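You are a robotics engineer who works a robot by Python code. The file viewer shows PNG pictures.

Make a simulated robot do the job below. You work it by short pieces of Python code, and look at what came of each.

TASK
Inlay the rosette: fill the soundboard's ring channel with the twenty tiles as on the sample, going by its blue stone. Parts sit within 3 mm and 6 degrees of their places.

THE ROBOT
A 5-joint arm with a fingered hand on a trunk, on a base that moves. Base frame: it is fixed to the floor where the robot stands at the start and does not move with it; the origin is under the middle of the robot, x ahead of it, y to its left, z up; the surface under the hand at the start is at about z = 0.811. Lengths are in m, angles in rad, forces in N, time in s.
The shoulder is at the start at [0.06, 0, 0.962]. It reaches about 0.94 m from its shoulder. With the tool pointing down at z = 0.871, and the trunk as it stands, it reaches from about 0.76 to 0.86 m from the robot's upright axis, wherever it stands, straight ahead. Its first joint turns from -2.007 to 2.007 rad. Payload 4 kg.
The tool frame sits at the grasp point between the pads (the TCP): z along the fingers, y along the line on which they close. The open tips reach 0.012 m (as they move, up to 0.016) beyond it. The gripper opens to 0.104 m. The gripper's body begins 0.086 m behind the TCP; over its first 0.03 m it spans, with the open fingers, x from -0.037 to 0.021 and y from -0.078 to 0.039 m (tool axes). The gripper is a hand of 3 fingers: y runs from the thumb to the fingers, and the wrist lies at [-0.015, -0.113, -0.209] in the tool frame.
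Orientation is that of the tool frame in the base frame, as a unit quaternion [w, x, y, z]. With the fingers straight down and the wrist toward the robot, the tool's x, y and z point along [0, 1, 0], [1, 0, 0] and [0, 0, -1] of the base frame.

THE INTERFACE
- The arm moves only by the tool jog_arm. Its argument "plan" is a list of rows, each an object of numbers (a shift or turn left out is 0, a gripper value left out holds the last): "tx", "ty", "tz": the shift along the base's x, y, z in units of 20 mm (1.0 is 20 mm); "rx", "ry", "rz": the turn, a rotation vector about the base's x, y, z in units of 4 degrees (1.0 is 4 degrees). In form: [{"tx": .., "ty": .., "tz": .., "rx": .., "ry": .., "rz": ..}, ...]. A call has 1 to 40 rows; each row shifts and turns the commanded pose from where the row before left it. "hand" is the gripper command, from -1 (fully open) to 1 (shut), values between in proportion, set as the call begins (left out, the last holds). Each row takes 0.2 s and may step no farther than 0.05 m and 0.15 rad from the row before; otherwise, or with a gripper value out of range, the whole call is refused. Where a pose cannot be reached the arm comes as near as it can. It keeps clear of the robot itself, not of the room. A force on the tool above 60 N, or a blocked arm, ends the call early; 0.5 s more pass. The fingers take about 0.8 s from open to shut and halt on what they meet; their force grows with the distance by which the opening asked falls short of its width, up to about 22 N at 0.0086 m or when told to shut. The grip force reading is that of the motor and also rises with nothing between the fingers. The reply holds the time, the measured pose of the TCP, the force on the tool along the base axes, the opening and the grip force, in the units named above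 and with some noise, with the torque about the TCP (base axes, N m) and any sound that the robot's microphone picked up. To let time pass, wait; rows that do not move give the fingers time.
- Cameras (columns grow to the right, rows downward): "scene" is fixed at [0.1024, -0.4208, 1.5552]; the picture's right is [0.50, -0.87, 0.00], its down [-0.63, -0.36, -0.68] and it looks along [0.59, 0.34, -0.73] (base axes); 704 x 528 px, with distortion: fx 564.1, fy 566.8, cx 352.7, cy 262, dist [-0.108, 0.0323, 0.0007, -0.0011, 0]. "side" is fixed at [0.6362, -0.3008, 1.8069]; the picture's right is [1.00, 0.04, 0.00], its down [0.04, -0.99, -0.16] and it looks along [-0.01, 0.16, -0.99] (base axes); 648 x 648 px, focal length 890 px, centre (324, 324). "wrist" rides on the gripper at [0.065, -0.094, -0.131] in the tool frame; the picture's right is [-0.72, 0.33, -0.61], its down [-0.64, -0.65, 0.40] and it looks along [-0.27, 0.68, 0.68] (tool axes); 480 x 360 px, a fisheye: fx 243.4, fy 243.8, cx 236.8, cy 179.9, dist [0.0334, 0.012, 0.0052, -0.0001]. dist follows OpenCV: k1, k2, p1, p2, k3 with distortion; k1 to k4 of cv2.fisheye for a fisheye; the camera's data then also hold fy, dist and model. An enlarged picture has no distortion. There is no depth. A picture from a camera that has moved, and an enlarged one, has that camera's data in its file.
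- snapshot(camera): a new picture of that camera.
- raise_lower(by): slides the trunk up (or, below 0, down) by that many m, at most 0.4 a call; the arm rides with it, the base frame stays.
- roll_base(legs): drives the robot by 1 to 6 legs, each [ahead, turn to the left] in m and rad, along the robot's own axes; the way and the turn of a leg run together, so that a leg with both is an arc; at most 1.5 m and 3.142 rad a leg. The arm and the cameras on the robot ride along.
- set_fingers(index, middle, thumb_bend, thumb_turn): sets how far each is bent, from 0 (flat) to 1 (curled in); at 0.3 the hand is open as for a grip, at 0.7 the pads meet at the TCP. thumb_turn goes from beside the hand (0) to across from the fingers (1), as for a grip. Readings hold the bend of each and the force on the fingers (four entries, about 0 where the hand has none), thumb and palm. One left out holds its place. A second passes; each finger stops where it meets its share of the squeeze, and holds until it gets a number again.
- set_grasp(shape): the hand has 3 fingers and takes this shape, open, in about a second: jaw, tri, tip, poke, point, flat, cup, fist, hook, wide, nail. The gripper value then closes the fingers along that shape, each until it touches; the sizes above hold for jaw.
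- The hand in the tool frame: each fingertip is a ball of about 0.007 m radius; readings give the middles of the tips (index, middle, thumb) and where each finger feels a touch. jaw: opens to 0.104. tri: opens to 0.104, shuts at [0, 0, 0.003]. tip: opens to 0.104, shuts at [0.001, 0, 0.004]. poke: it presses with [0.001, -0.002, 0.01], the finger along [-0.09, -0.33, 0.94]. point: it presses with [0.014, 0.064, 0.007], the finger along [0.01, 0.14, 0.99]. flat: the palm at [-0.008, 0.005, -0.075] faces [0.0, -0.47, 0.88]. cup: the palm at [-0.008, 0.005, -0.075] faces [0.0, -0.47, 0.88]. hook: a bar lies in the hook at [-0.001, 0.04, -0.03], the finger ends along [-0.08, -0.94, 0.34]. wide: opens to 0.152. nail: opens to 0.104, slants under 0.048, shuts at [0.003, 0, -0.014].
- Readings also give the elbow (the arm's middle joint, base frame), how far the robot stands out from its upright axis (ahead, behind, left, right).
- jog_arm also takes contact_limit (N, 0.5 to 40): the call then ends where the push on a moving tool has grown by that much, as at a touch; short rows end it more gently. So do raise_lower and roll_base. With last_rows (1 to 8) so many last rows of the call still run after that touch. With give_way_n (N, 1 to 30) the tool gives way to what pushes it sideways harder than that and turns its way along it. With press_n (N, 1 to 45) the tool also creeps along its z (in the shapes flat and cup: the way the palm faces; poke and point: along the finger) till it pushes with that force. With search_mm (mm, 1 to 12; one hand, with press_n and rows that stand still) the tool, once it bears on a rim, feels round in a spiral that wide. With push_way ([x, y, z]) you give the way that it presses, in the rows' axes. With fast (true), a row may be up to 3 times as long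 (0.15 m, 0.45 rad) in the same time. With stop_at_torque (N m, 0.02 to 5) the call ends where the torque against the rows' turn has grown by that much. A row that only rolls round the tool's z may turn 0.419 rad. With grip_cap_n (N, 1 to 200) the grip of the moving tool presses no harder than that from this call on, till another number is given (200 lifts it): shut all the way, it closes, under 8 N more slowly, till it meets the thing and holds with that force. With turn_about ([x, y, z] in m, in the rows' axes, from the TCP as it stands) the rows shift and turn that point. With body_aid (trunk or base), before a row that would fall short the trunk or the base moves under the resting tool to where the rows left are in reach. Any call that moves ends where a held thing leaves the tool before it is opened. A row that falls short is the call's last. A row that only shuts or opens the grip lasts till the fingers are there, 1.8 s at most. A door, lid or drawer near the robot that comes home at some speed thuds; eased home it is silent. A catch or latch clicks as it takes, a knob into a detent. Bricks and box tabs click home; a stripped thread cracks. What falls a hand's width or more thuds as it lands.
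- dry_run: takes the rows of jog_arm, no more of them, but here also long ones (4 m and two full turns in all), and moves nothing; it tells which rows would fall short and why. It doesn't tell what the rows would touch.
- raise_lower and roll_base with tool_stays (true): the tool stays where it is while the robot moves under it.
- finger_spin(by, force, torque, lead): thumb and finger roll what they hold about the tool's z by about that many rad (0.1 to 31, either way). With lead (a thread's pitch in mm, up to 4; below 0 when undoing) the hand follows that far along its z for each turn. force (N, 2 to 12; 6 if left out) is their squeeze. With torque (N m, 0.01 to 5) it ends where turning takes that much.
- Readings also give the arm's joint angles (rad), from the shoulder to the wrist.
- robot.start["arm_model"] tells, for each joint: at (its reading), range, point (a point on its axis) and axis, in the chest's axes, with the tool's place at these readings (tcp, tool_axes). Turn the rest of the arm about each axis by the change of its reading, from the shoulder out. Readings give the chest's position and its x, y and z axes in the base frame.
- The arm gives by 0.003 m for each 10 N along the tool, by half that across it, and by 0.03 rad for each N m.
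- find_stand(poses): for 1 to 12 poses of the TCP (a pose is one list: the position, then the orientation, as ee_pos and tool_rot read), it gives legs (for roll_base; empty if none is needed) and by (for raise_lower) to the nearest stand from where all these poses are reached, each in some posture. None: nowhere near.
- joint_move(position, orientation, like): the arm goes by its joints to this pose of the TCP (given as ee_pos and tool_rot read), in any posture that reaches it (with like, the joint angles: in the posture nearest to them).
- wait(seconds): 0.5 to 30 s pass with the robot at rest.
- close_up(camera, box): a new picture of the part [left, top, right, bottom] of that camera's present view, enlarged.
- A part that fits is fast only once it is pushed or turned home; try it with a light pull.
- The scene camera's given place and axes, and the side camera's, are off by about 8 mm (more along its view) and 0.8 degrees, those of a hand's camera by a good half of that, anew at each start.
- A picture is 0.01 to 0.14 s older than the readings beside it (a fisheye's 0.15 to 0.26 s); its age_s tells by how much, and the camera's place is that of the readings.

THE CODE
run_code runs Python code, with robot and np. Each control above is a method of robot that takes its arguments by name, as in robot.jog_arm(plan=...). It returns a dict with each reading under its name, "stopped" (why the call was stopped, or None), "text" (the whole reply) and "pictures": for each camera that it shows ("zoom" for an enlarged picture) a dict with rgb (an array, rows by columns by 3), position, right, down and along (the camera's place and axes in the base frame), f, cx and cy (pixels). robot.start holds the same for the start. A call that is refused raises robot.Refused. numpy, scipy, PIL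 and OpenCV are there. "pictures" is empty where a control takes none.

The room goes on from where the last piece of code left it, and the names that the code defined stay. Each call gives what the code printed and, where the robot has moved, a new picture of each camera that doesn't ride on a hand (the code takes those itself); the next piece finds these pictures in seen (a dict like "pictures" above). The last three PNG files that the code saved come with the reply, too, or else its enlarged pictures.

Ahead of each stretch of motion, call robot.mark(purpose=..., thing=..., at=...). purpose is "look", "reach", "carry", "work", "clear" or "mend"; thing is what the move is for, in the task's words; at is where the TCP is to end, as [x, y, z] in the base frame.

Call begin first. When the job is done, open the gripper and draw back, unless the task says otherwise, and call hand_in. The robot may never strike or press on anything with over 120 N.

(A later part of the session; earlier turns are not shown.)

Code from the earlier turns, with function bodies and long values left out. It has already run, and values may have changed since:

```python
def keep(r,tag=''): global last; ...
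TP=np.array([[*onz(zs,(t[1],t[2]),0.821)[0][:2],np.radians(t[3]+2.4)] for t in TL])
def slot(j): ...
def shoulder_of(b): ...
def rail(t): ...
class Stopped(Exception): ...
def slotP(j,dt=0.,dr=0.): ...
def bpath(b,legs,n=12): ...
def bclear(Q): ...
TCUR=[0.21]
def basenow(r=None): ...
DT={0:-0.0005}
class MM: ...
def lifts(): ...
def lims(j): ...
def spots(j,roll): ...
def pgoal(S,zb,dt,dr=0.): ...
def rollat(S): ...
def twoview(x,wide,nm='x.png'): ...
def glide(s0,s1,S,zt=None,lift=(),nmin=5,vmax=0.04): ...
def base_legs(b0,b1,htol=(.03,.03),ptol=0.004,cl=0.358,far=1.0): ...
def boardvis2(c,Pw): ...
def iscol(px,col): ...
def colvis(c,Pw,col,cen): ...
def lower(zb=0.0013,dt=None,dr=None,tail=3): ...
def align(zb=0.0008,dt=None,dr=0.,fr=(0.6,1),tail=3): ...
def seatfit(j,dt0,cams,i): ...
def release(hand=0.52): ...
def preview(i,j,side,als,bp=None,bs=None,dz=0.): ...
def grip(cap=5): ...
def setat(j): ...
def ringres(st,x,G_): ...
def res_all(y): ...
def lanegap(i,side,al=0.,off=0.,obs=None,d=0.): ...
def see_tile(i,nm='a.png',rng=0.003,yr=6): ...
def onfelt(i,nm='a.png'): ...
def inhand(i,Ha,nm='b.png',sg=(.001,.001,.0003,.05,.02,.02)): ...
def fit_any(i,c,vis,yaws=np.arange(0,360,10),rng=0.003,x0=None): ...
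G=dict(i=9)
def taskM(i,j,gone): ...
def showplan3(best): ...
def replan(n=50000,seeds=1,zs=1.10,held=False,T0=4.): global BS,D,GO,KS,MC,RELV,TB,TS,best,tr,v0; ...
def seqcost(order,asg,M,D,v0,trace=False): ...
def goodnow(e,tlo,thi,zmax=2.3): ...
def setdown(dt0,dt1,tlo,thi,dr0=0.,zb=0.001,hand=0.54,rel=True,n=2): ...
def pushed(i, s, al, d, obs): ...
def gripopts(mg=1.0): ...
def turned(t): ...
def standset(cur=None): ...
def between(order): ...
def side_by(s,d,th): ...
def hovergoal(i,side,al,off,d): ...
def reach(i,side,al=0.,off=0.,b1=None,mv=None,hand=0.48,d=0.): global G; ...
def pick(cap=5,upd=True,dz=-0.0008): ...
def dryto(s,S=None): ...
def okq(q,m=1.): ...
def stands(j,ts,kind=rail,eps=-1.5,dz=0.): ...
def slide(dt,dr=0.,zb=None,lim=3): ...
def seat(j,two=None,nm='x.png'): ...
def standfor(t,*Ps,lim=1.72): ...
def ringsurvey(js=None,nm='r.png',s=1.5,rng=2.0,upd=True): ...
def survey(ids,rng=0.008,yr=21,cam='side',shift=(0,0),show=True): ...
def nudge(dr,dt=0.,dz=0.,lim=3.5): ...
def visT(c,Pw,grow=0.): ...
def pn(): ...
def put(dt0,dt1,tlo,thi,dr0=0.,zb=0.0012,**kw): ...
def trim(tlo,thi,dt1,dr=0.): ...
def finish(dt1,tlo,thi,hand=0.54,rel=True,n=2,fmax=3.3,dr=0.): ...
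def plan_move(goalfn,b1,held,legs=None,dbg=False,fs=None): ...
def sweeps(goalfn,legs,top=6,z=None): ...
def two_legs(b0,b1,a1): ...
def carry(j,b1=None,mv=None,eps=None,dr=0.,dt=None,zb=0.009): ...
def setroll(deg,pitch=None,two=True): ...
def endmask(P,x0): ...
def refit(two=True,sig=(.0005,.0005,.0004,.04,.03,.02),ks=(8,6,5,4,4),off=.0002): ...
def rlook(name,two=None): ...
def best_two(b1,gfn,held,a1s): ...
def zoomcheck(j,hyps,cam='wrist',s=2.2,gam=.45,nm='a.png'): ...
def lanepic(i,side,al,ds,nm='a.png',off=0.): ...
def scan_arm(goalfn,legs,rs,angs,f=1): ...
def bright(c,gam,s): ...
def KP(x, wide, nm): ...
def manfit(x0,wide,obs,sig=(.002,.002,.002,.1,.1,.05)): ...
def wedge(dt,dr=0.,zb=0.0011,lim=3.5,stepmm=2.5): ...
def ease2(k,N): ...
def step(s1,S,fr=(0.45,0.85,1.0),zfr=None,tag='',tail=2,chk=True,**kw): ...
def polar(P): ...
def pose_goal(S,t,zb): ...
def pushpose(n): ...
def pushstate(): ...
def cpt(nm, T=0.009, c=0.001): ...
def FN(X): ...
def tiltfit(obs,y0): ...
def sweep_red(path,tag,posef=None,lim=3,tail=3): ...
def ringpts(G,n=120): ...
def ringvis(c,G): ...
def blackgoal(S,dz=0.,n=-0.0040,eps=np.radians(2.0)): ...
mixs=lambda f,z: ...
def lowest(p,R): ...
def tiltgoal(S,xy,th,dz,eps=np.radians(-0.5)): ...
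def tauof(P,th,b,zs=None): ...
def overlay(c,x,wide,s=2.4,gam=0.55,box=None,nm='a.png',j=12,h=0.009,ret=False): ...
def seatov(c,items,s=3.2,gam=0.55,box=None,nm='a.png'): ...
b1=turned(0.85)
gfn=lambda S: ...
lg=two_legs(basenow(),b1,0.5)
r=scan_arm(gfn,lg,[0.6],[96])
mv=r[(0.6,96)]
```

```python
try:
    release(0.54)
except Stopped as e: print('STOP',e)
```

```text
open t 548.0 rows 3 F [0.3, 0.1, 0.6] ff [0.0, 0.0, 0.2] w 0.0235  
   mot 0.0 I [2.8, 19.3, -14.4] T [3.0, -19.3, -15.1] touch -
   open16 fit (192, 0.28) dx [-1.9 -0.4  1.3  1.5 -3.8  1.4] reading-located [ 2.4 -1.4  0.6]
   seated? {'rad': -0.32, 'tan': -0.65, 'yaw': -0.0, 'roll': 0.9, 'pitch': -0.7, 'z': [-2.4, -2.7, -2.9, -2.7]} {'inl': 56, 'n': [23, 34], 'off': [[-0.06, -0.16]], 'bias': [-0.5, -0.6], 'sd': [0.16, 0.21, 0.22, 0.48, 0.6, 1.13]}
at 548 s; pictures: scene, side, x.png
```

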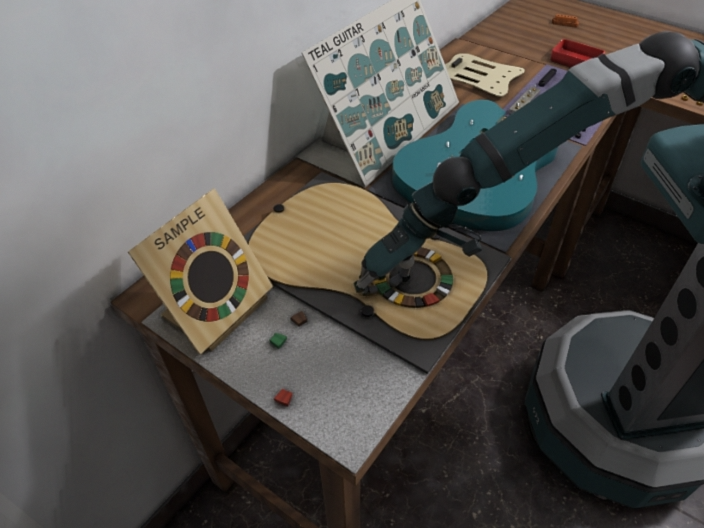

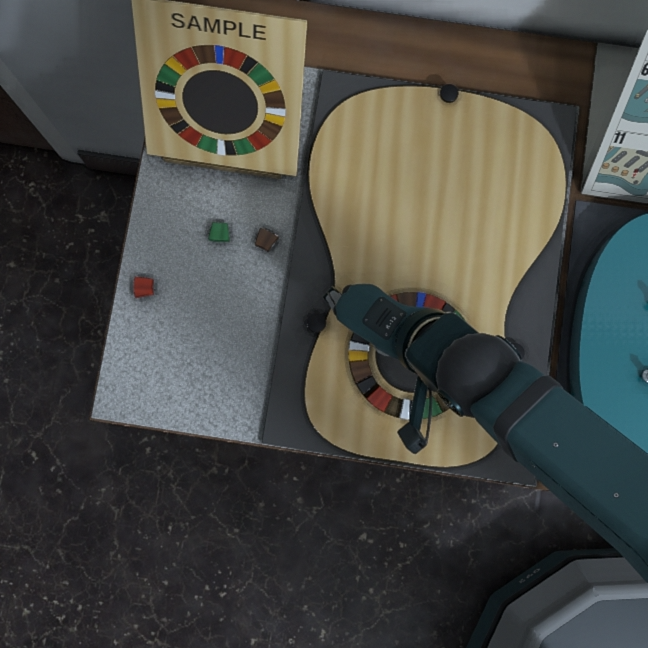

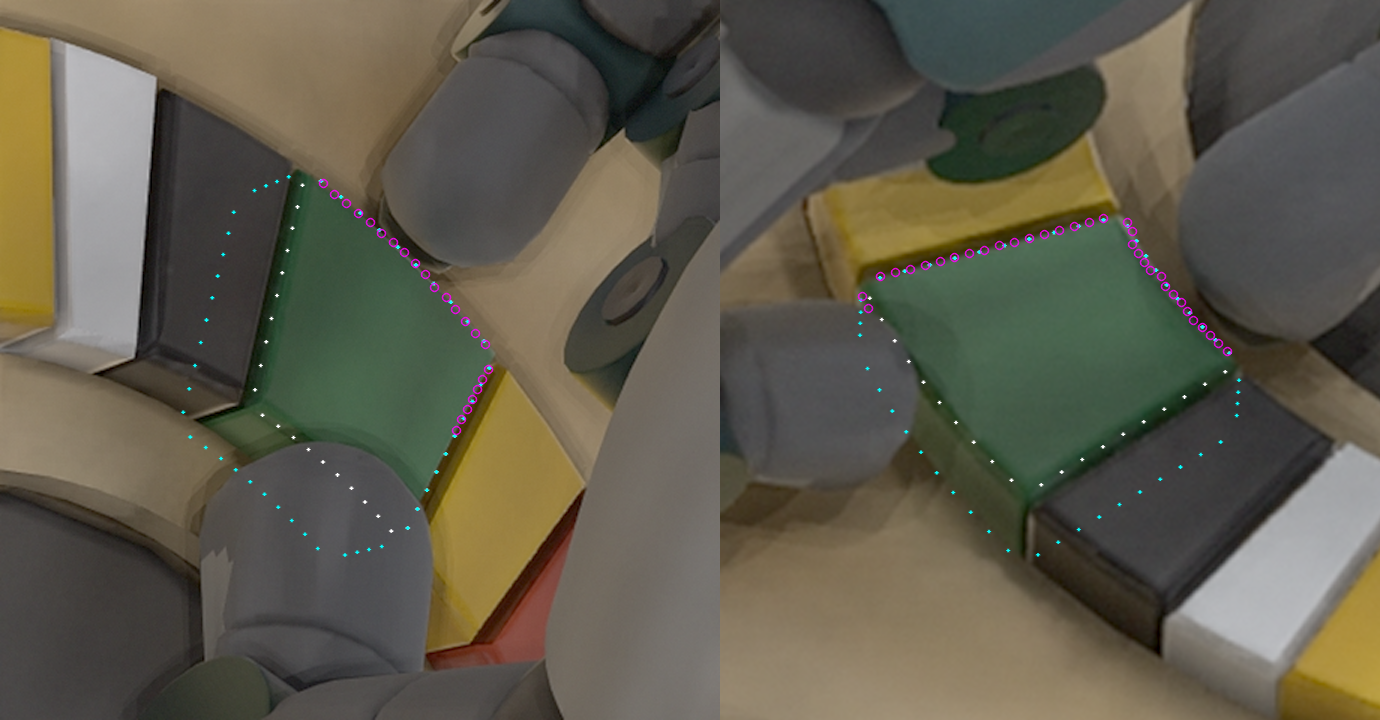

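```python
DT[16]=-0.00065
P5=np.r_[TP[5][:2],0.81]; P8=np.r_[TP[8][:2],0.81]; P1=np.r_[TP[1][:2],0.81]
S10=np.r_[slot(10)[:2],0.82]; S6=np.r_[slot(6)[:2],0.82]; S7=np.r_[slot(7)[:2],0.82]
for t in (0.2,0.25,0.28,0.31,0.34):
    b=standfor(t,P5,S10,P8); print('t',t,np.round(b,3)); preview(5,10,1,[0,5,10],b,b); preview(8,6,0,[0,10],b,rail(-0.75))
print()
for t in (-0.55,-0.65,-0.7,-0.75,-0.8,-0.85):
    print('t',t,np.round(rail(t),3)); preview(8,6,0,[0,10],rail(0.2),rail(t)); preview(1,7,1,[0],rail(t),turned(0.66))
```

```text
t 0.2 [ 0.533 -0.639  0.003]
al 0 tau   5.6 ok [-1.69, 0.79, 1.78, -0.11, 0.16, 0.49] tau   1.2 ok [-1.26, 0.47, 2.42, -0.43, 0.04, 0.31] {}
al 5 tau   1.8 ok [-1.69, 0.79, 1.77, -0.09, 0.06, 0.5] tau  -2.4 ok [-1.26, 0.47, 2.42, -0.42, -0.06, 0.32] {}
al 10 tau  -2.0 ok [-1.7, 0.79, 1.77, -0.09, -0.05, 0.5] tau  -6.0 ok [-1.27, 0.47, 2.42, -0.43, -0.16, 0.32] {}
al 0 tau  21.2 ok [-1.58, 0.77, 1.9, -0.29, 0.56, 0.46] tau  18.0 ok [-1.51, 1.12, 1.08, 0.21, 0.49, 0.63] {}
al 10 tau  12.2 ok [-1.59, 0.77, 1.86, -0.18, 0.34, 0.48] tau   9.3 ok [-1.51, 1.15, 0.99, 0.31, 0.26, 0.65] {}
t 0.25 [ 0.583 -0.644  0.082]
al 0 tau   9.2 ok [-1.68, 0.81, 1.75, -0.11, 0.26, 0.5] tau   6.0 ok [-1.28, 0.46, 2.47, -0.47, 0.18, 0.3] {}
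al 5 tau   5.2 ok [-1.69, 0.81, 1.74, -0.08, 0.15, 0.5] tau   2.4 ok [-1.29, 0.46, 2.46, -0.45, 0.07, 0.3] {}
al 10 tau   1.4 ok [-1.69, 0.81, 1.73, -0.07, 0.05, 0.51] tau  -1.2 ok [-1.3, 0.46, 2.45, -0.44, -0.03, 0.3] {}
al 0 tau  26.2 ok [-1.58, 0.78, 1.91, -0.35, 0.67, 0.46] tau  18.0 ok [-1.51, 1.12, 1.08, 0.21, 0.49, 0.63] {}
al 10 tau  16.2 ok [-1.59, 0.78, 1.86, -0.21, 0.44, 0.48] tau   9.3 ok [-1.51, 1.15, 0.99, 0.31, 0.26, 0.65] {}
t 0.28 [ 0.613 -0.647  0.128]
al 0 tau  11.3 ok [-1.68, 0.82, 1.73, -0.11, 0.32, 0.51] tau   9.0 ok [-1.3, 0.46, 2.48, -0.5, 0.26, 0.3] {}
al 5 tau   7.3 ok [-1.69, 0.82, 1.72, -0.08, 0.21, 0.51] tau   5.3 ok [-1.31, 0.46, 2.47, -0.47, 0.16, 0.3] {}
al 10 tau   3.4 ok [-1.69, 0.82, 1.7, -0.06, 0.1, 0.51] tau   1.7 ok [-1.32, 0.46, 2.47, -0.45, 0.05, 0.3] {}
al 0 tau  29.5 ok [-1.59, 0.8, 1.91, -0.39, 0.74, 0.46] tau  18.0 ok [-1.51, 1.12, 1.08, 0.21, 0.49, 0.63] {}
al 10 tau  18.8 ok [-1.59, 0.79, 1.85, -0.23, 0.5, 0.48] tau   9.3 ok [-1.51, 1.15, 0.99, 0.31, 0.26, 0.65] {}
t 0.31 [ 0.643 -0.65   0.173]
al 0 tau  13.5 ok [-1.68, 0.84, 1.71, -0.11, 0.37, 0.51] tau  12.2 ok [-1.33, 0.47, 2.5, -0.53, 0.35, 0.29] {}
al 5 tau   9.3 ok [-1.68, 0.84, 1.69, -0.07, 0.26, 0.52] tau   8.3 ok [-1.33, 0.46, 2.49, -0.49, 0.24, 0.29] {}
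al 10 tau   5.4 ok [-1.69, 0.84, 1.67, -0.05, 0.16, 0.52] tau   4.6 ok [-1.34, 0.46, 2.48, -0.47, 0.14, 0.3] {}
al 0 tau  33.0 ok [-1.59, 0.82, 1.91, -0.44, 0.81, 0.46] tau  18.0 ok [-1.51, 1.12, 1.08, 0.21, 0.49, 0.63] {}
al 10 tau  21.4 ok [-1.59, 0.8, 1.84, -0.25, 0.57, 0.48] tau   9.3 ok [-1.51, 1.15, 0.99, 0.31, 0.26, 0.65] {}
t 0.34 [ 0.673 -0.653  0.215]
al 0 tau  15.6 ok [-1.68, 0.86, 1.67, -0.11, 0.43, 0.52] tau  15.4 ok [-1.35, 0.48, 2.51, -0.56, 0.43, 0.29] {}
al 5 tau  11.4 ok [-1.68, 0.86, 1.65, -0.06, 0.32, 0.53] tau  11.4 ok [-1.36, 0.47, 2.49, -0.52, 0.33, 0.29] {}
al 10 tau   7.3 ok [-1.69, 0.86, 1.63, -0.03, 0.21, 0.53] tau   7.6 ok [-1.36, 0.46, 2.48, -0.48, 0.22, 0.3] {}
al 0 tau  36.9 ok [-1.59, 0.84, 1.89, -0.49, 0.88, 0.47] tau  18.0 ok [-1.51, 1.12, 1.08, 0.21, 0.49, 0.63] {}
al 10 tau  24.2 ok [-1.59, 0.81, 1.82, -0.27, 0.63, 0.48] tau   9.3 ok [-1.51, 1.15, 0.99, 0.31, 0.26, 0.65] {}

t -0.55 [ 0.007 -0.242 -1.608]
al 0 tau  21.2 ok [-1.69, 0.78, 1.88, -0.27, 0.56, 0.47] tau  35.0 ok [-1.7, 1.13, 1.15, -0.02, 0.85, 0.62] {}
al 10 tau  12.1 ok [-1.69, 0.78, 1.83, -0.17, 0.34, 0.48] tau  22.8 ok [-1.7, 1.16, 1.02, 0.2, 0.6, 0.64] {}
al 0 tau  13.8 NO [-2.0, 0.57, 2.35, -0.49, 0.38, 0.34] tau  -6.6 ok [-1.62, 0.6, 2.11, -0.25, -0.18, 0.41] {}
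t -0.65 [ 0.016 -0.142 -1.672]
al 0 tau  21.2 ok [-1.69, 0.78, 1.88, -0.27, 0.56, 0.47] tau  25.6 ok [-1.63, 1.11, 1.13, 0.11, 0.66, 0.63] {}
al 10 tau  12.1 ok [-1.69, 0.78, 1.83, -0.17, 0.34, 0.48] tau  15.7 ok [-1.64, 1.14, 1.02, 0.26, 0.43, 0.64] {}
al 0 tau   4.2 NO [-1.86, 0.51, 2.44, -0.49, 0.12, 0.31] tau  -6.6 ok [-1.62, 0.6, 2.11, -0.25, -0.18, 0.41] {}
t -0.7 [ 0.021 -0.092 -1.672]
al 0 tau  21.2 ok [-1.69, 0.78, 1.88, -0.27, 0.56, 0.47] tau  21.6 ok [-1.57, 1.11, 1.11, 0.16, 0.57, 0.63] {}
al 10 tau  12.1 ok [-1.69, 0.78, 1.83, -0.17, 0.34, 0.48] tau  12.4 ok [-1.58, 1.14, 1.02, 0.28, 0.35, 0.64] {}
al 0 tau  -0.7 ok [-1.75, 0.5, 2.48, -0.5, -0.02, 0.3] tau  -6.6 ok [-1.62, 0.6, 2.11, -0.25, -0.18, 0.41] {}
t -0.75 [ 0.026 -0.043 -1.672]
al 0 tau  21.2 ok [-1.69, 0.78, 1.88, -0.27, 0.56, 0.47] tau  18.0 ok [-1.51, 1.12, 1.08, 0.21, 0.49, 0.63] {}
al 10 tau  12.1 ok [-1.69, 0.78, 1.83, -0.17, 0.34, 0.48] tau   9.3 ok [-1.51, 1.15, 0.99, 0.31, 0.26, 0.65] {}
al 0 tau  -5.7 ok [-1.64, 0.49, 2.5, -0.52, -0.16, 0.29] tau  -6.6 ok [-1.62, 0.6, 2.11, -0.25, -0.18, 0.41] {}
t -0.8 [ 0.031  0.007 -1.672]
al 0 tau  21.2 ok [-1.69, 0.78, 1.88, -0.27, 0.56, 0.47] tau  14.6 ok [-1.44, 1.14, 1.02, 0.27, 0.4, 0.64] {}
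al 10 tau  12.1 ok [-1.69, 0.78, 1.83, -0.17, 0.34, 0.48] tau   6.4 ok [-1.45, 1.17, 0.95, 0.35, 0.18, 0.65] {}
al 0 tau -10.9 ok [-1.52, 0.49, 2.51, -0.55, -0.31, 0.29] tau  -6.6 ok [-1.62, 0.6, 2.11, -0.25, -0.18, 0.41] {}
t -0.85 [ 0.036  0.057 -1.672]
al 0 tau  21.2 ok [-1.69, 0.78, 1.88, -0.27, 0.56, 0.47] tau  11.5 ok [-1.38, 1.18, 0.94, 0.33, 0.32, 0.65] {}
al 10 tau  12.1 ok [-1.69, 0.78, 1.83, -0.17, 0.34, 0.48] tau   3.5 ok [-1.39, 1.2, 0.88, 0.39, 0.1, 0.66] {}
al 0 tau -16.3 ok [-1.4, 0.5, 2.51, -0.58, -0.45, 0.29] tau  -6.6 ok [-1.62, 0.6, 2.11, -0.25, -0.18, 0.41] {}
at 548 s; pictures: none, as the robot has not moved
```

```python
b1=standfor(0.205,P5,S10,P8); print(b1)
gfn=hovergoal(5,1,3,0,0)
r=best_two(b1,gfn,False,[-0.55,-0.45,-0.35,-0.2])
```

```text
[ 0.5384 -0.639   0.0114]
a1 -0.55 clear 0.36 0.465 0.905 no way {'ik': 46, 'sweep': 136, 'glide': 0} need 0.015
a1 -0.45 clear 0.36 0.452 0.905 no way {'ik': 46, 'sweep': 136, 'glide': 0} need 0.015
a1 -0.35 clear 0.36 0.437 0.905 no way {'ik': 46, 'sweep': 136, 'glide': 0} need 0.015
a1 -0.2 clear 0.358 0.41 0.903 no way {'ik': 46, 'sweep': 136, 'glide': 0} need 0.015
at 548 s; pictures: none, as the robot has not moved
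```

```python
for a1 in (-0.55,-0.45,-0.3):
    lg=two_legs(basenow(),b1,a1); print('a1',a1,np.round(lg,3).tolist())
    r=scan_arm(gfn,lg,[0.58,0.6,0.62,0.65],[95,97,98.5])
print(gfn(shoulder_of(b1)), shoulder_of(b1))
```

```text
a1 -0.55 [[-0.55, -1.295], [-0.144, 0.688]]
r 0.58 95: g-0.012 b0.044  97: g-0.012 b0.029  98: g-0.012 b0.017 
r 0.6 95: g-0.012 b0.058  97: g-0.012 b0.042  98: g-0.012 b0.030 
r 0.62 95: g-0.012 b0.071  97: g-0.012 b0.055  98: g-0.012 b0.043 
r 0.65 95: g-0.012 b0.076  97: g-0.012 b0.054  98: g-0.012 b0.037 
a1 -0.45 [[-0.45, -1.21], [-0.236, 0.603]]
r 0.58 95: g-0.012 b0.044  97: g-0.012 b0.029  98: g-0.012 b0.017 
r 0.6 95: g-0.012 b0.058  97: g-0.012 b0.042  98: g-0.012 b0.030 
r 0.62 95: g-0.012 b0.071  97: g-0.012 b0.055  98: g-0.012 b0.043 
r 0.65 95: g-0.022 b0.076  97: g-0.012 b0.054  98: g-0.016 b0.037 
a1 -0.3 [[-0.3, -1.082], [-0.374, 0.475]]
r 0.58 95: g-0.012 b0.044  97: g-0.012 b0.029  98: g-0.012 b0.017 
r 0.6 95: g-0.012 b0.058  97: g-0.012 b0.042  98: g-0.012 b0.030 
r 0.62 95: g-0.012 b0.071  97: g-0.012 b0.055  98: g-0.012 b0.043 
r 0.65 95: g-0.030 b0.076  97: g-0.030 b0.054  98: g-0.026 b0.037 
(array([ 0.5007, -0.0356,  0.8315]), np.float64(-0.10732762153550564), 0.6744679187652282) [ 0.5984 -0.6384  0.9633]
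at 548 s; pictures: none, as the robot has not moved
```

```python
for (x,y,h) in ((0.54,-0.72,0.0),(0.54,-0.76,0.0),(0.58,-0.76,0.05),(0.50,-0.76,-0.03)):
    b=np.array([x,y,h]); print(b); preview(5,10,1,[3],b,b); preview(8,6,0,[12],b,rail(-0.72))
    for a1 in (-0.55,-0.45):
        lg=two_legs(basenow(),b,a1); print('   a1',a1,np.round(lg,3).tolist())
        r=scan_arm(gfn,lg,[0.6,0.66,0.72],[95,97])
```

```text
[ 0.54 -0.72  0.  ]
al 3 tau   3.1 ok [-1.69, 0.96, 1.41, 0.1, 0.09, 0.58] tau   1.7 ok [-1.32, 0.58, 2.17, -0.28, 0.05, 0.39] {}
al 12 tau  10.8 ok [-1.6, 0.93, 1.5, 0.02, 0.3, 0.56] tau   9.5 ok [-1.55, 1.15, 1.0, 0.31, 0.27, 0.65] {}
   a1 -0.55 [[-0.55, -1.057], [-0.125, 0.438]]
r 0.6 95: g-0.011 b0.058  97: g0.009 b0.042 
r 0.66 95: g-0.012 b0.091  97: g-0.009 b0.068 
r 0.72 95: g-0.012 b0.080  97: g-0.012 b0.055 
   a1 -0.45 [[-0.45, -0.967], [-0.219, 0.349]]
r 0.6 95: g-0.012 b0.058  97: g-0.012 b0.042 
r 0.66 95: g-0.012 b0.091  97: g-0.012 b0.068 
r 0.72 95: g-0.019 b0.080  97: g-0.019 b0.055 
[ 0.54 -0.76  0.  ]
al 3 tau   2.8 ok [-1.68, 1.07, 1.19, 0.21, 0.08, 0.62] tau   2.5 ok [-1.34, 0.64, 2.03, -0.21, 0.07, 0.43] {}
al 12 tau  10.8 ok [-1.6, 1.02, 1.3, 0.13, 0.3, 0.6] tau   9.5 ok [-1.55, 1.15, 1.0, 0.31, 0.27, 0.65] {}
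   a1 -0.55 [[-0.55, -0.936], [-0.122, 0.318]]
r 0.6 95: g0.046 b0.058  97: g0.057 b0.042 
r 0.66 95: g0.049 b0.095  97: g0.072 b0.073 
r 0.72 95: g0.035 b0.084  97: g0.042 b0.059 
   a1 -0.45 [[-0.45, -0.846], [-0.217, 0.228]]
r 0.6 95: g0.022 b0.058  97: g0.044 b0.042 
r 0.66 95: g0.014 b0.095  97: g0.038 b0.073 
r 0.72 95: g0.005 b0.084  97: g0.031 b0.059 
[ 0.58 -0.76  0.05]
al 3 tau   5.2 ok [-1.68, 1.07, 1.17, 0.21, 0.15, 0.62] tau   5.6 ok [-1.36, 0.63, 2.07, -0.24, 0.16, 0.42] {}
al 12 tau  13.4 ok [-1.6, 1.02, 1.31, 0.1, 0.37, 0.6] tau   9.5 ok [-1.55, 1.15, 1.0, 0.31, 0.27, 0.65] {}
   a1 -0.55 [[-0.55, -0.964], [-0.081, 0.395]]
r 0.6 95: g0.044 b0.057  97: g0.055 b0.042 
r 0.66 95: g0.028 b0.099  97: g0.052 b0.080 
r 0.72 95: g0.013 b0.088  97: g0.038 b0.064 
   a1 -0.45 [[-0.45, -0.875], [-0.177, 0.307]]
r 0.6 95: g0.002 b0.057  97: g0.024 b0.042 
r 0.66 95: g-0.008 b0.099  97: g0.016 b0.080 
r 0.72 95: g-0.012 b0.088  97: g0.008 b0.064 
[ 0.5  -0.76 -0.03]
al 3 tau   0.4 ok [-1.66, 1.06, 1.19, 0.21, 0.02, 0.62] tau  -0.5 ok [-1.3, 0.66, 1.99, -0.18, -0.01, 0.44] {}
al 12 tau   8.2 ok [-1.58, 1.03, 1.28, 0.15, 0.23, 0.6] tau   9.5 ok [-1.55, 1.15, 1.0, 0.31, 0.27, 0.65] {}
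   a1 -0.55 [[-0.55, -0.911], [-0.162, 0.263]]
r 0.6 95: g0.045 b0.058  97: g0.059 b0.043 
r 0.66 95: g0.068 b0.075  97: g0.084 b0.053 
r 0.72 95: g0.045 b0.066  97: g0.046 b0.041 
   a1 -0.45 [[-0.45, -0.822], [-0.258, 0.173]]
r 0.6 95: g0.040 b0.058  97: g0.059 b0.043 
r 0.66 95: g0.032 b0.075  97: g0.056 b0.053 
r 0.72 95: g0.025 b0.066  97: g0.047 b0.041
at 548 s; pictures: none, as the robot has not moved
```

```python
b1=np.array([0.51,-0.76,-0.025])
lg=two_legs(basenow(),b1,-0.55); print(np.round(lg,3))
r=scan_arm(gfn,lg,[0.67],[97]); mv=r[(0.67,97)]
print('base clear',min(bclear(p) for p in bpath(basenow(),lg)) if False else '')
try:
    reach(5,1,al=3,b1=b1,mv=mv,hand=0.48); TCUR[0]=0.19
except Stopped as e: print('STOP',e)
print(basenow())
```

```text
[[-0.55  -0.917]
 [-0.152  0.273]]
r 0.67 97: g0.085 b0.057 
base clear 
   swing rows 7 gap 0.089 floor 0.018
swing t 549.8 rows 7 F [0.8, -0.1, 0.7] ff [0.0, 0.0, 0.1] w 0.028  
drive 4.6 s [ 0.513  -0.7675 -0.0014] off [ 3.  -7.3  1.3] ff [0.0, 0.1] 
   travel rows 5 gap 0.033 floor 0.016
travel t 555.8 rows 7 F [-0.2, -0.7, -0.3] ff [0.1, 0.1, 0.0] w 0.028  
   hover5 fit (138, 0.38) dx [-0.9 -1.8 -2.9  0.1 -3.9  0.3] reading-located [ 3.1 -0.9 -1. ]
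   tile 5 moved [ 0.27 -0.12] -0.0 [43, 39] [46]
   pin err along -1.14 across 0.32 z 19.35 [-0.31 -0.2 ]
   tau 1.2 lanes {} ik [-1.65  1.08  1.15  0.23  0.04  0.62  0.  ]
[ 0.5129 -0.7675 -0.0013]
at 556 s; pictures: scene, side, a.png
```

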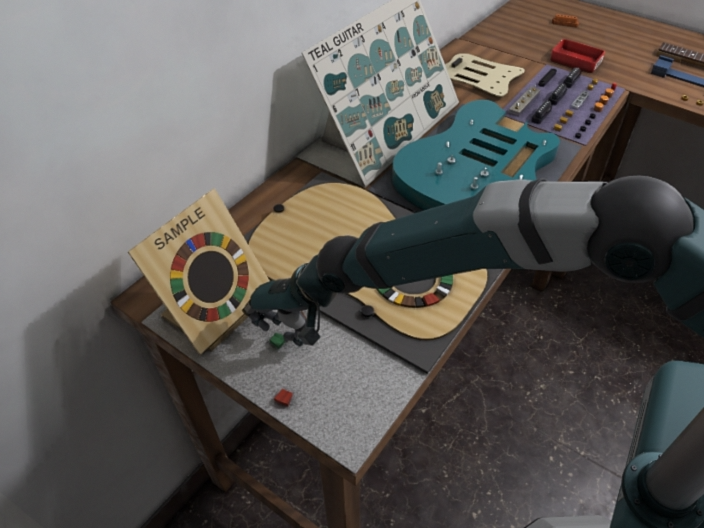

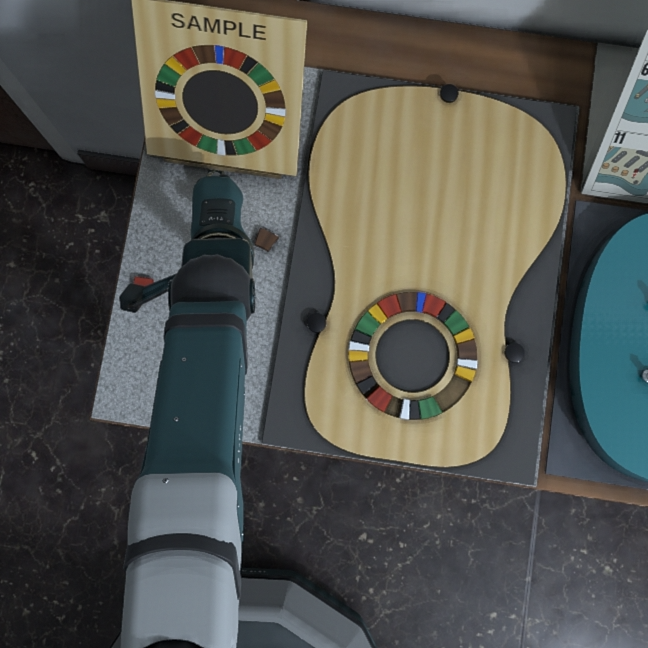

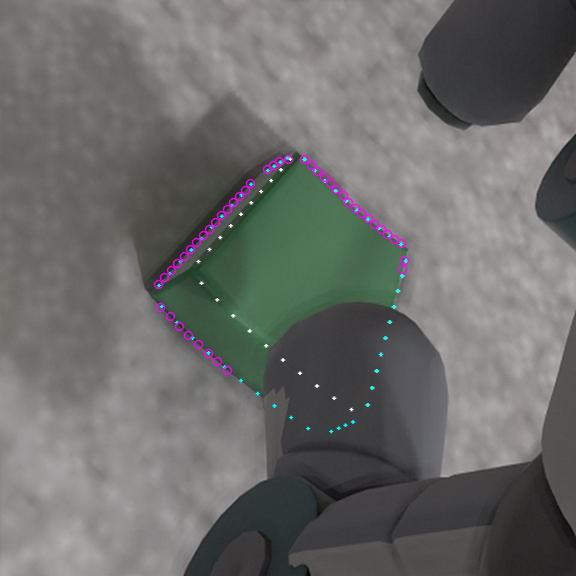

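```python
ringsurvey(upd=False,nm='r.png')
try:
    setat(10); pick()
except Stopped as e: print('STOP',e)
print(last['grip_width'],last['finger forces'])
```

```text
tan 0:+0.1 1:-0.9 2:-0.5 3:+0.1 4:-0.5 5:-0.9 8:-0.0 9:-0.1 11:+5.5 12:+1.0 13:+0.3 14:+0.0 15:+0.4 16:-1.3 17:-0.9 18:-1.4 19:-0.9
   step [  0.54   1.03 -20.07] [0.33 0.19]
down t 557.0 rows 4 F [-0.3, 0.3, 0.0] ff [0.0, 0.0, 0.0] w 0.028  
press t 557.7 rows 3 F [0.5, -0.3, 2.3] ff [0.0, 0.0, 3.4] w 0.028  
   mot 0.1 I [2.3, 20.9, -14.3] T [1.0, -20.5, -14.6] touch [None, None, [-0.9, -23.2, -8.1]]
   down5 fit (107, 0.3) dx [-1.2 -0.3  0.6 -1.1 -3.1  0.3] reading-located [ 1.8 -1.1 -1. ]
   pin err along 0.34 across -0.46 z -1.68 [0.29 0.24]
shut t 558.8 rows 3 F [-0.4, -1.6, 3.8] ff [5.6, 0.1, 5.6] w 0.0183  
   mot 5.3 I [3.5, 14.5, -14.1] T [1.6, -16.8, -16.2] touch [[3.3, 9.5, -11.2], None, [1.6, -11.8, -12.4]]
   shut5 fit (106, 0.35) dx [-1.7 -0.7  0.4 -1.4 -3.1  0.9] reading-located [ 1.9 -1.3 -0.3]
   on felt ([2.16, -2.89, -17.48], [1.8, 2.6, -179.2]) [44, 43] [44]
lift t 560.2 rows 6 F [-0.4, -0.2, 1.0] ff [4.8, 0.0, 4.8] w 0.0166  
   mot 4.9 I [3.6, 15.6, -13.1] T [2.4, -17.7, -15.1] touch [[1.6, 10.0, -11.7], None, [1.9, -10.2, -14.9]]
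   lift5 fit (137, 0.43) dx [-0.1  1.1  0.3 -0.6 -3.2 -0.5] reading-located [ 1.1 -1.  -0.9]
   held ([2.64, -2.9, -17.07], [2.0, 2.8, -179.6]) [44, 44] [45]
0.0166 [4.8, 0.0, 0.0, 0.0, 4.8, 0.0]
at 560 s; pictures: scene, side, r.png, y.png
```

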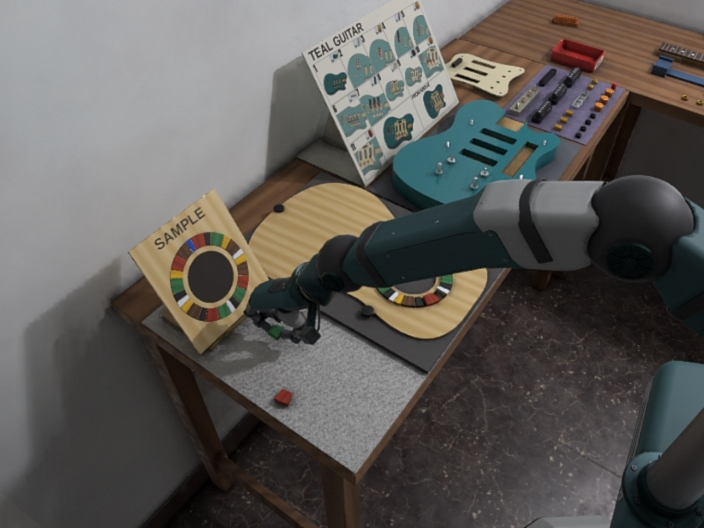

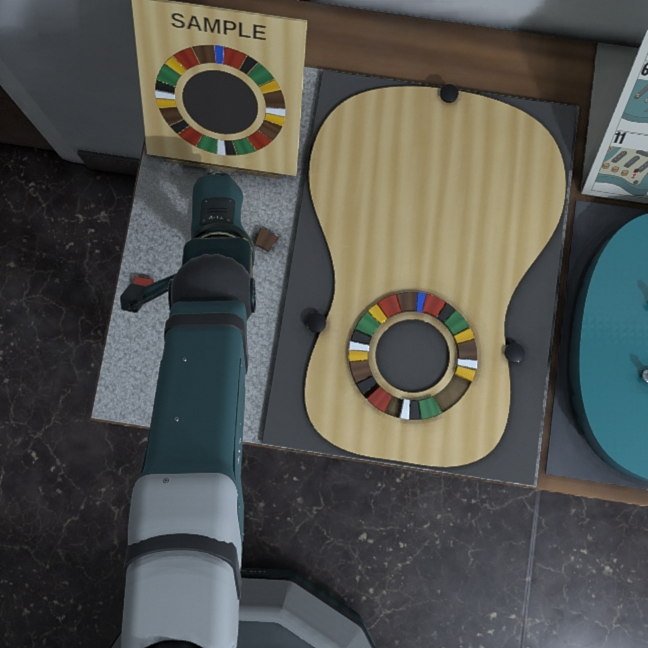

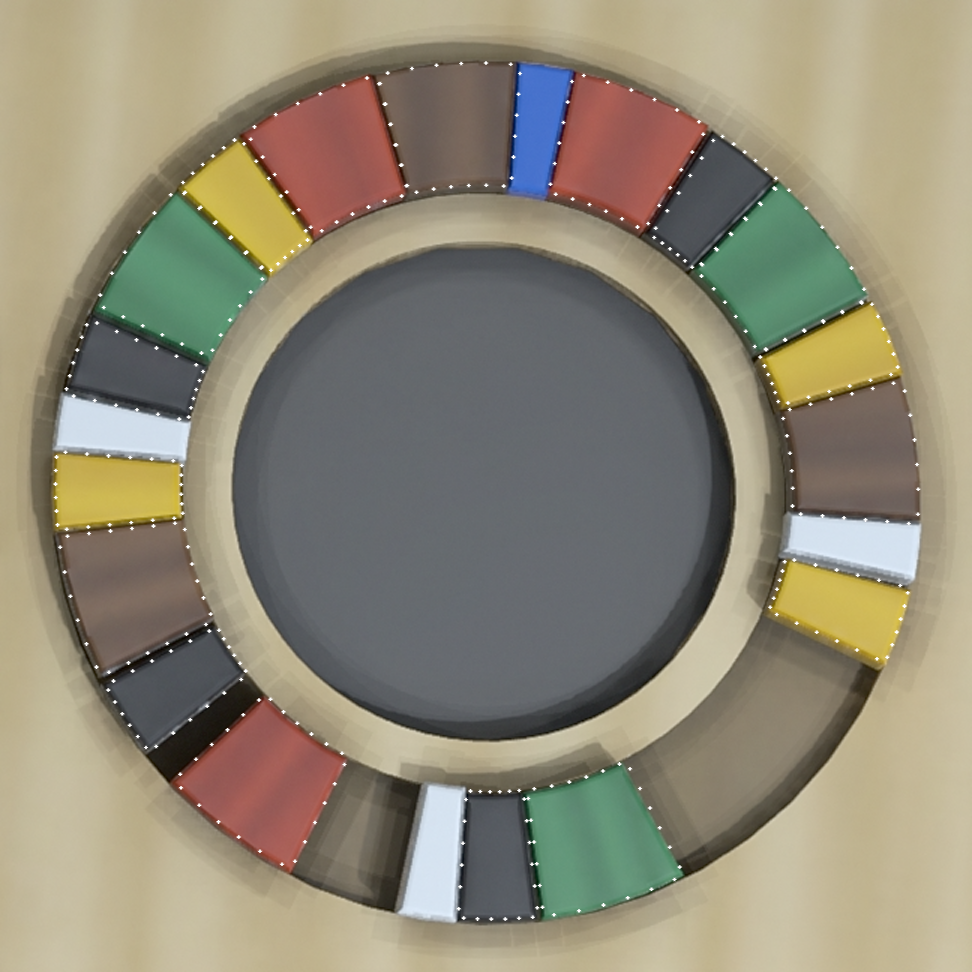

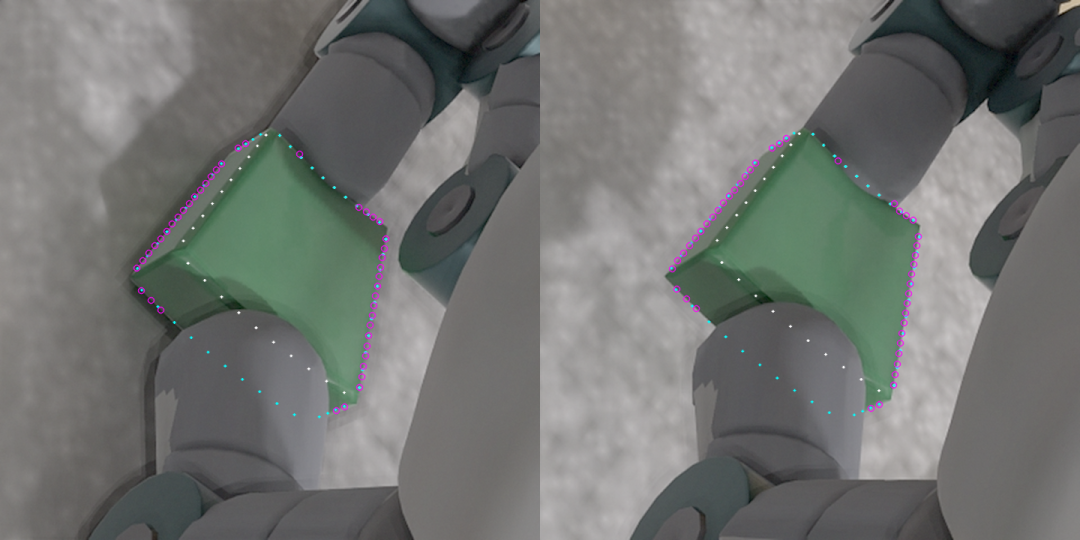

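```python
G['j']=10; G['eps']=np.radians(-1.5); G['two']=True
print(slotP(10,0.0027,0.022),slot(10))
try:
    carry(10,None,None,eps=-1.5,dt=0.0027,dr=0.022)
except Stopped as e: print('STOP',e)
print(basenow(),last['finger forces'])
```

```text
[ 0.7034 -0.249  -1.8721] [ 0.7074 -0.2272 -1.9163]
   travel rows 11 gap 0.041 floor 0.008
travel t 562.9 rows 13 F [-0.1, -1.0, 0.0] ff [4.6, 0.0, 4.6] w 0.0161  
   mot 4.6 I [3.6, 15.6, -13.1] T [2.3, -17.1, -14.9] touch [[3.4, 9.9, -14.0], None, [2.9, -11.0, -14.3]]
   hover10 fit (108, 0.22) dx [-0.9  0.6  0.7 -0.5 -1.6 -0.6] reading-located [ 1.8 -1.1 -1.4]
   held ([3.1, -2.86, -16.96], [3.8, 2.9, -177.6]) {'inl': 88, 'n': [43, 47], 'off': [[-0.07, 0.25]], 'bias': [-0.5, -0.1], 'sd': [0.18, 0.16, 0.23, 0.27, 0.62, 0.46]}
    {'rad': 21.82, 'tan': 2.46, 'yaw': -1.7, 'roll': 1.9, 'pitch': -0.2, 'z': [7.6, 7.4, 6.9, 6.8]}
   spots [ 2.54  2.54 -4.46] ik [-1.29  0.67  1.98 -0.18  0.03  0.44  0.  ]
[ 0.5129 -0.7675 -0.0014] [4.6, 0.0, 0.0, 0.0, 4.6, 0.0]
at 563 s; pictures: scene, side, x.png
```

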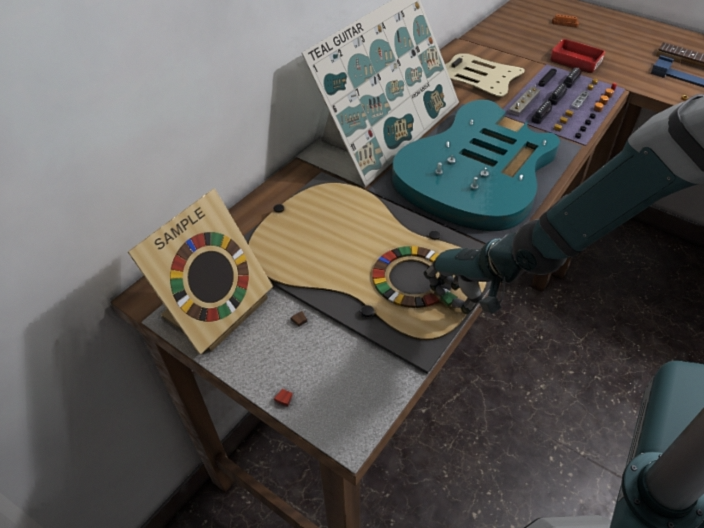

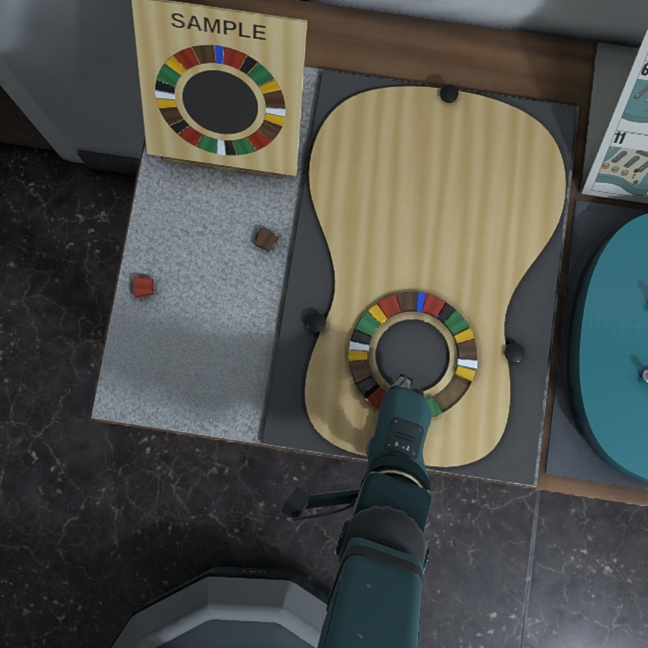

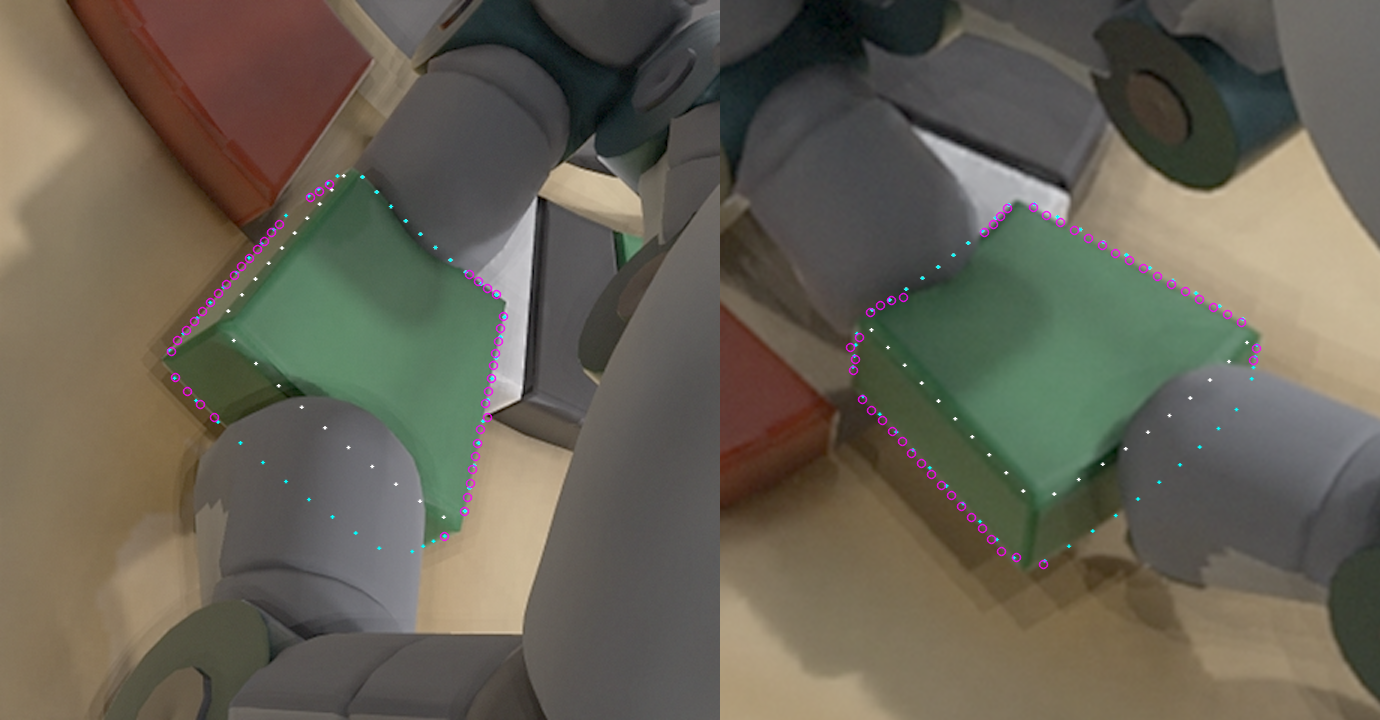

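```python
try:
    lower(zb=0.0017,dt=0.0026,dr=0.0215)
except Stopped as e: print('STOP',e)
print(last['finger forces'],last.get('mean force'))
```

```text
step [ 0.14  0.34 -4.78] [ 2.32 -0.1 ]
lower t 564.3 rows 6 F [0.2, 1.0, -0.7] ff [4.5, 0.0, 4.7] w 0.0161  
   mot 5.4 I [3.6, 15.6, -13.1] T [2.3, -17.1, -14.9] touch [[3.1, 10.2, -12.1], None, [3.6, -10.7, -14.5]]
   low10 fit (105, 0.19) dx [-1.   0.6 -0.4 -0.2 -3.1 -0.2] reading-located [ 1.9 -2.1  0.1]
   held ([3.24, -2.91, -17.05], [4.4, 3.0, -177.7]) {'inl': 88, 'n': [45, 47], 'off': [[0.12, 0.03]], 'bias': [-0.6, -0.1], 'sd': [0.18, 0.16, 0.23, 0.26, 0.6, 0.45]}
    {'rad': 21.39, 'tan': 2.55, 'yaw': 0.1, 'roll': 3.7, 'pitch': -0.4, 'z': [4.9, 4.6, 3.5, 3.4]}
[4.5, 0.0, 0.1, 0.2, 4.7, 0.1] [0.36, 0.19, 0.03]
at 564 s; pictures: scene, side, x.png
```

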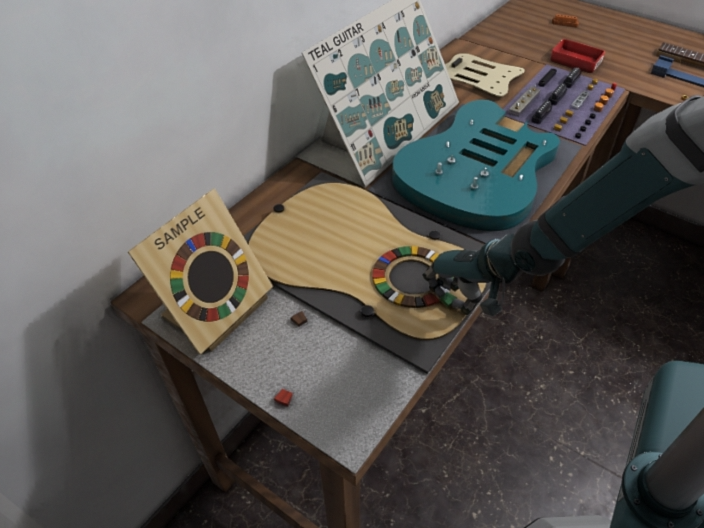

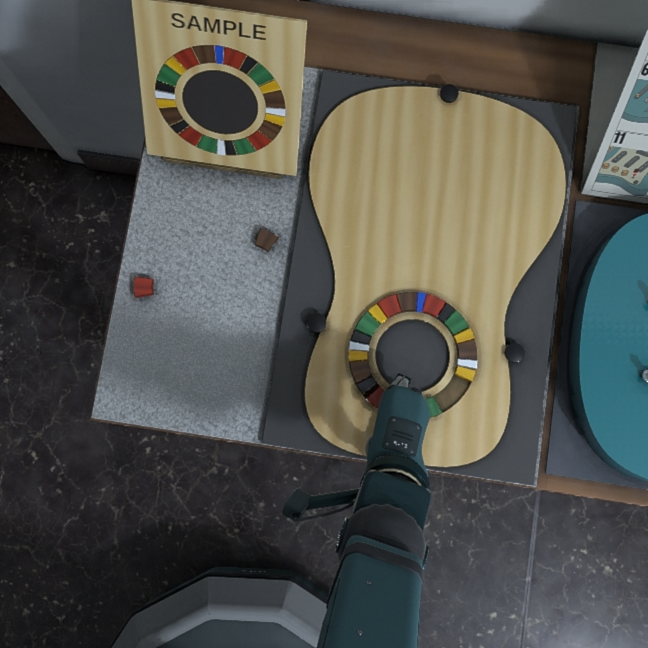

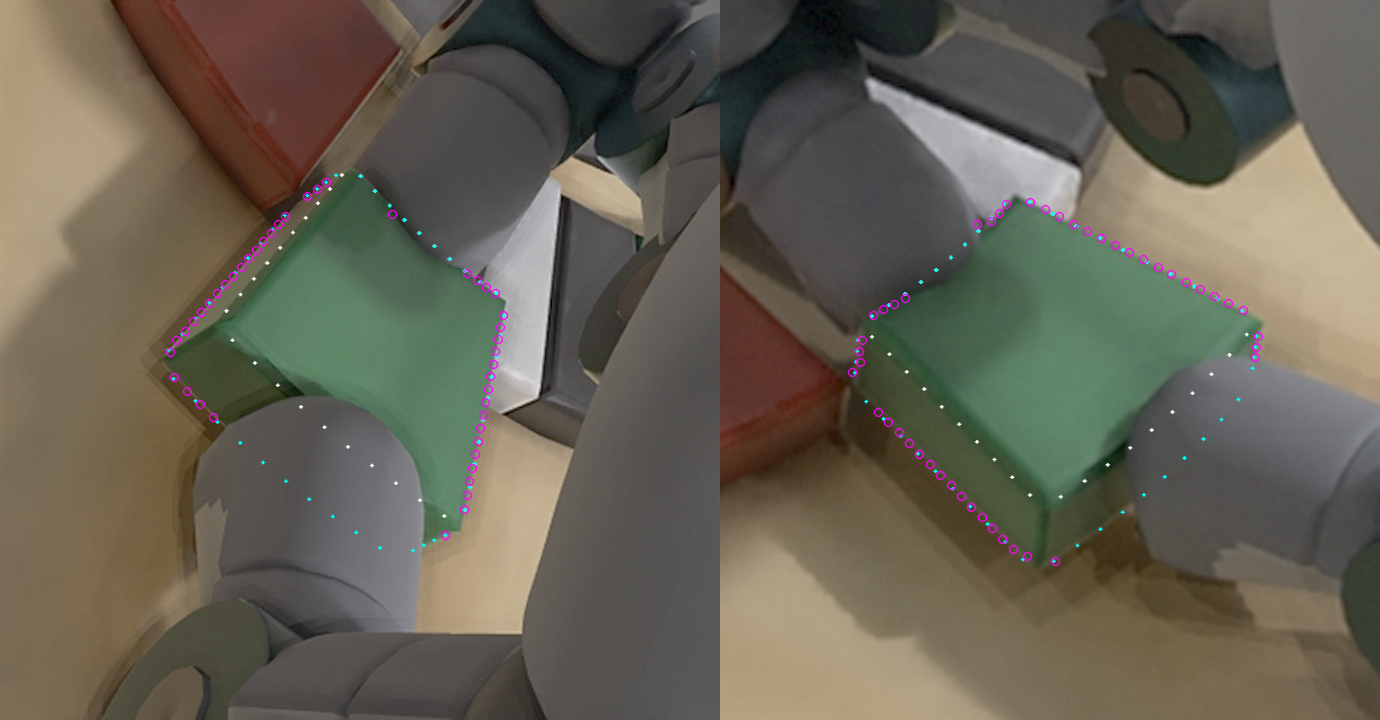

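```python
try:
    wedge(-0.0005,0.0004,zb=0.0013)
except Stopped as e: print('STOP',e)
print(last['finger forces'],last.get('mean force'))
```

```text
wedge t 566.9 rows 12 F [-0.3, 0.4, 0.1] ff [4.6, 0.0, 4.6] w 0.0161  
   mot 4.8 I [3.6, 15.6, -13.1] T [2.3, -17.1, -14.9] touch [[2.7, 10.1, -12.4], None, [2.8, -11.3, -14.3]]
   mean force [-0.26, 0.13, -0.11] 
   wg10 fit (111, 0.21) dx [-0.8  0.8  1.   0.5 -2.2  1.3] reading-located [ 0.9 -1.6 -0.2]
   held ([3.13, -2.91, -17.03], [1.8, 2.5, -178.2]) {'inl': 54, 'n': [28, 29], 'off': [[-0.02, -0.01]], 'bias': [-0.2, 0.1], 'sd': [0.19, 0.16, 0.24, 0.54, 0.84, 0.6]}
    {'rad': 0.53, 'tan': -0.34, 'yaw': 0.5, 'roll': -0.1, 'pitch': -0.5, 'z': [1.7, 1.5, 1.6, 1.8]}
[4.6, 0.0, 0.1, 0.0, 4.6, 0.0] [-0.26, 0.13, -0.11]
at 567 s; pictures: scene, side, x.png
```

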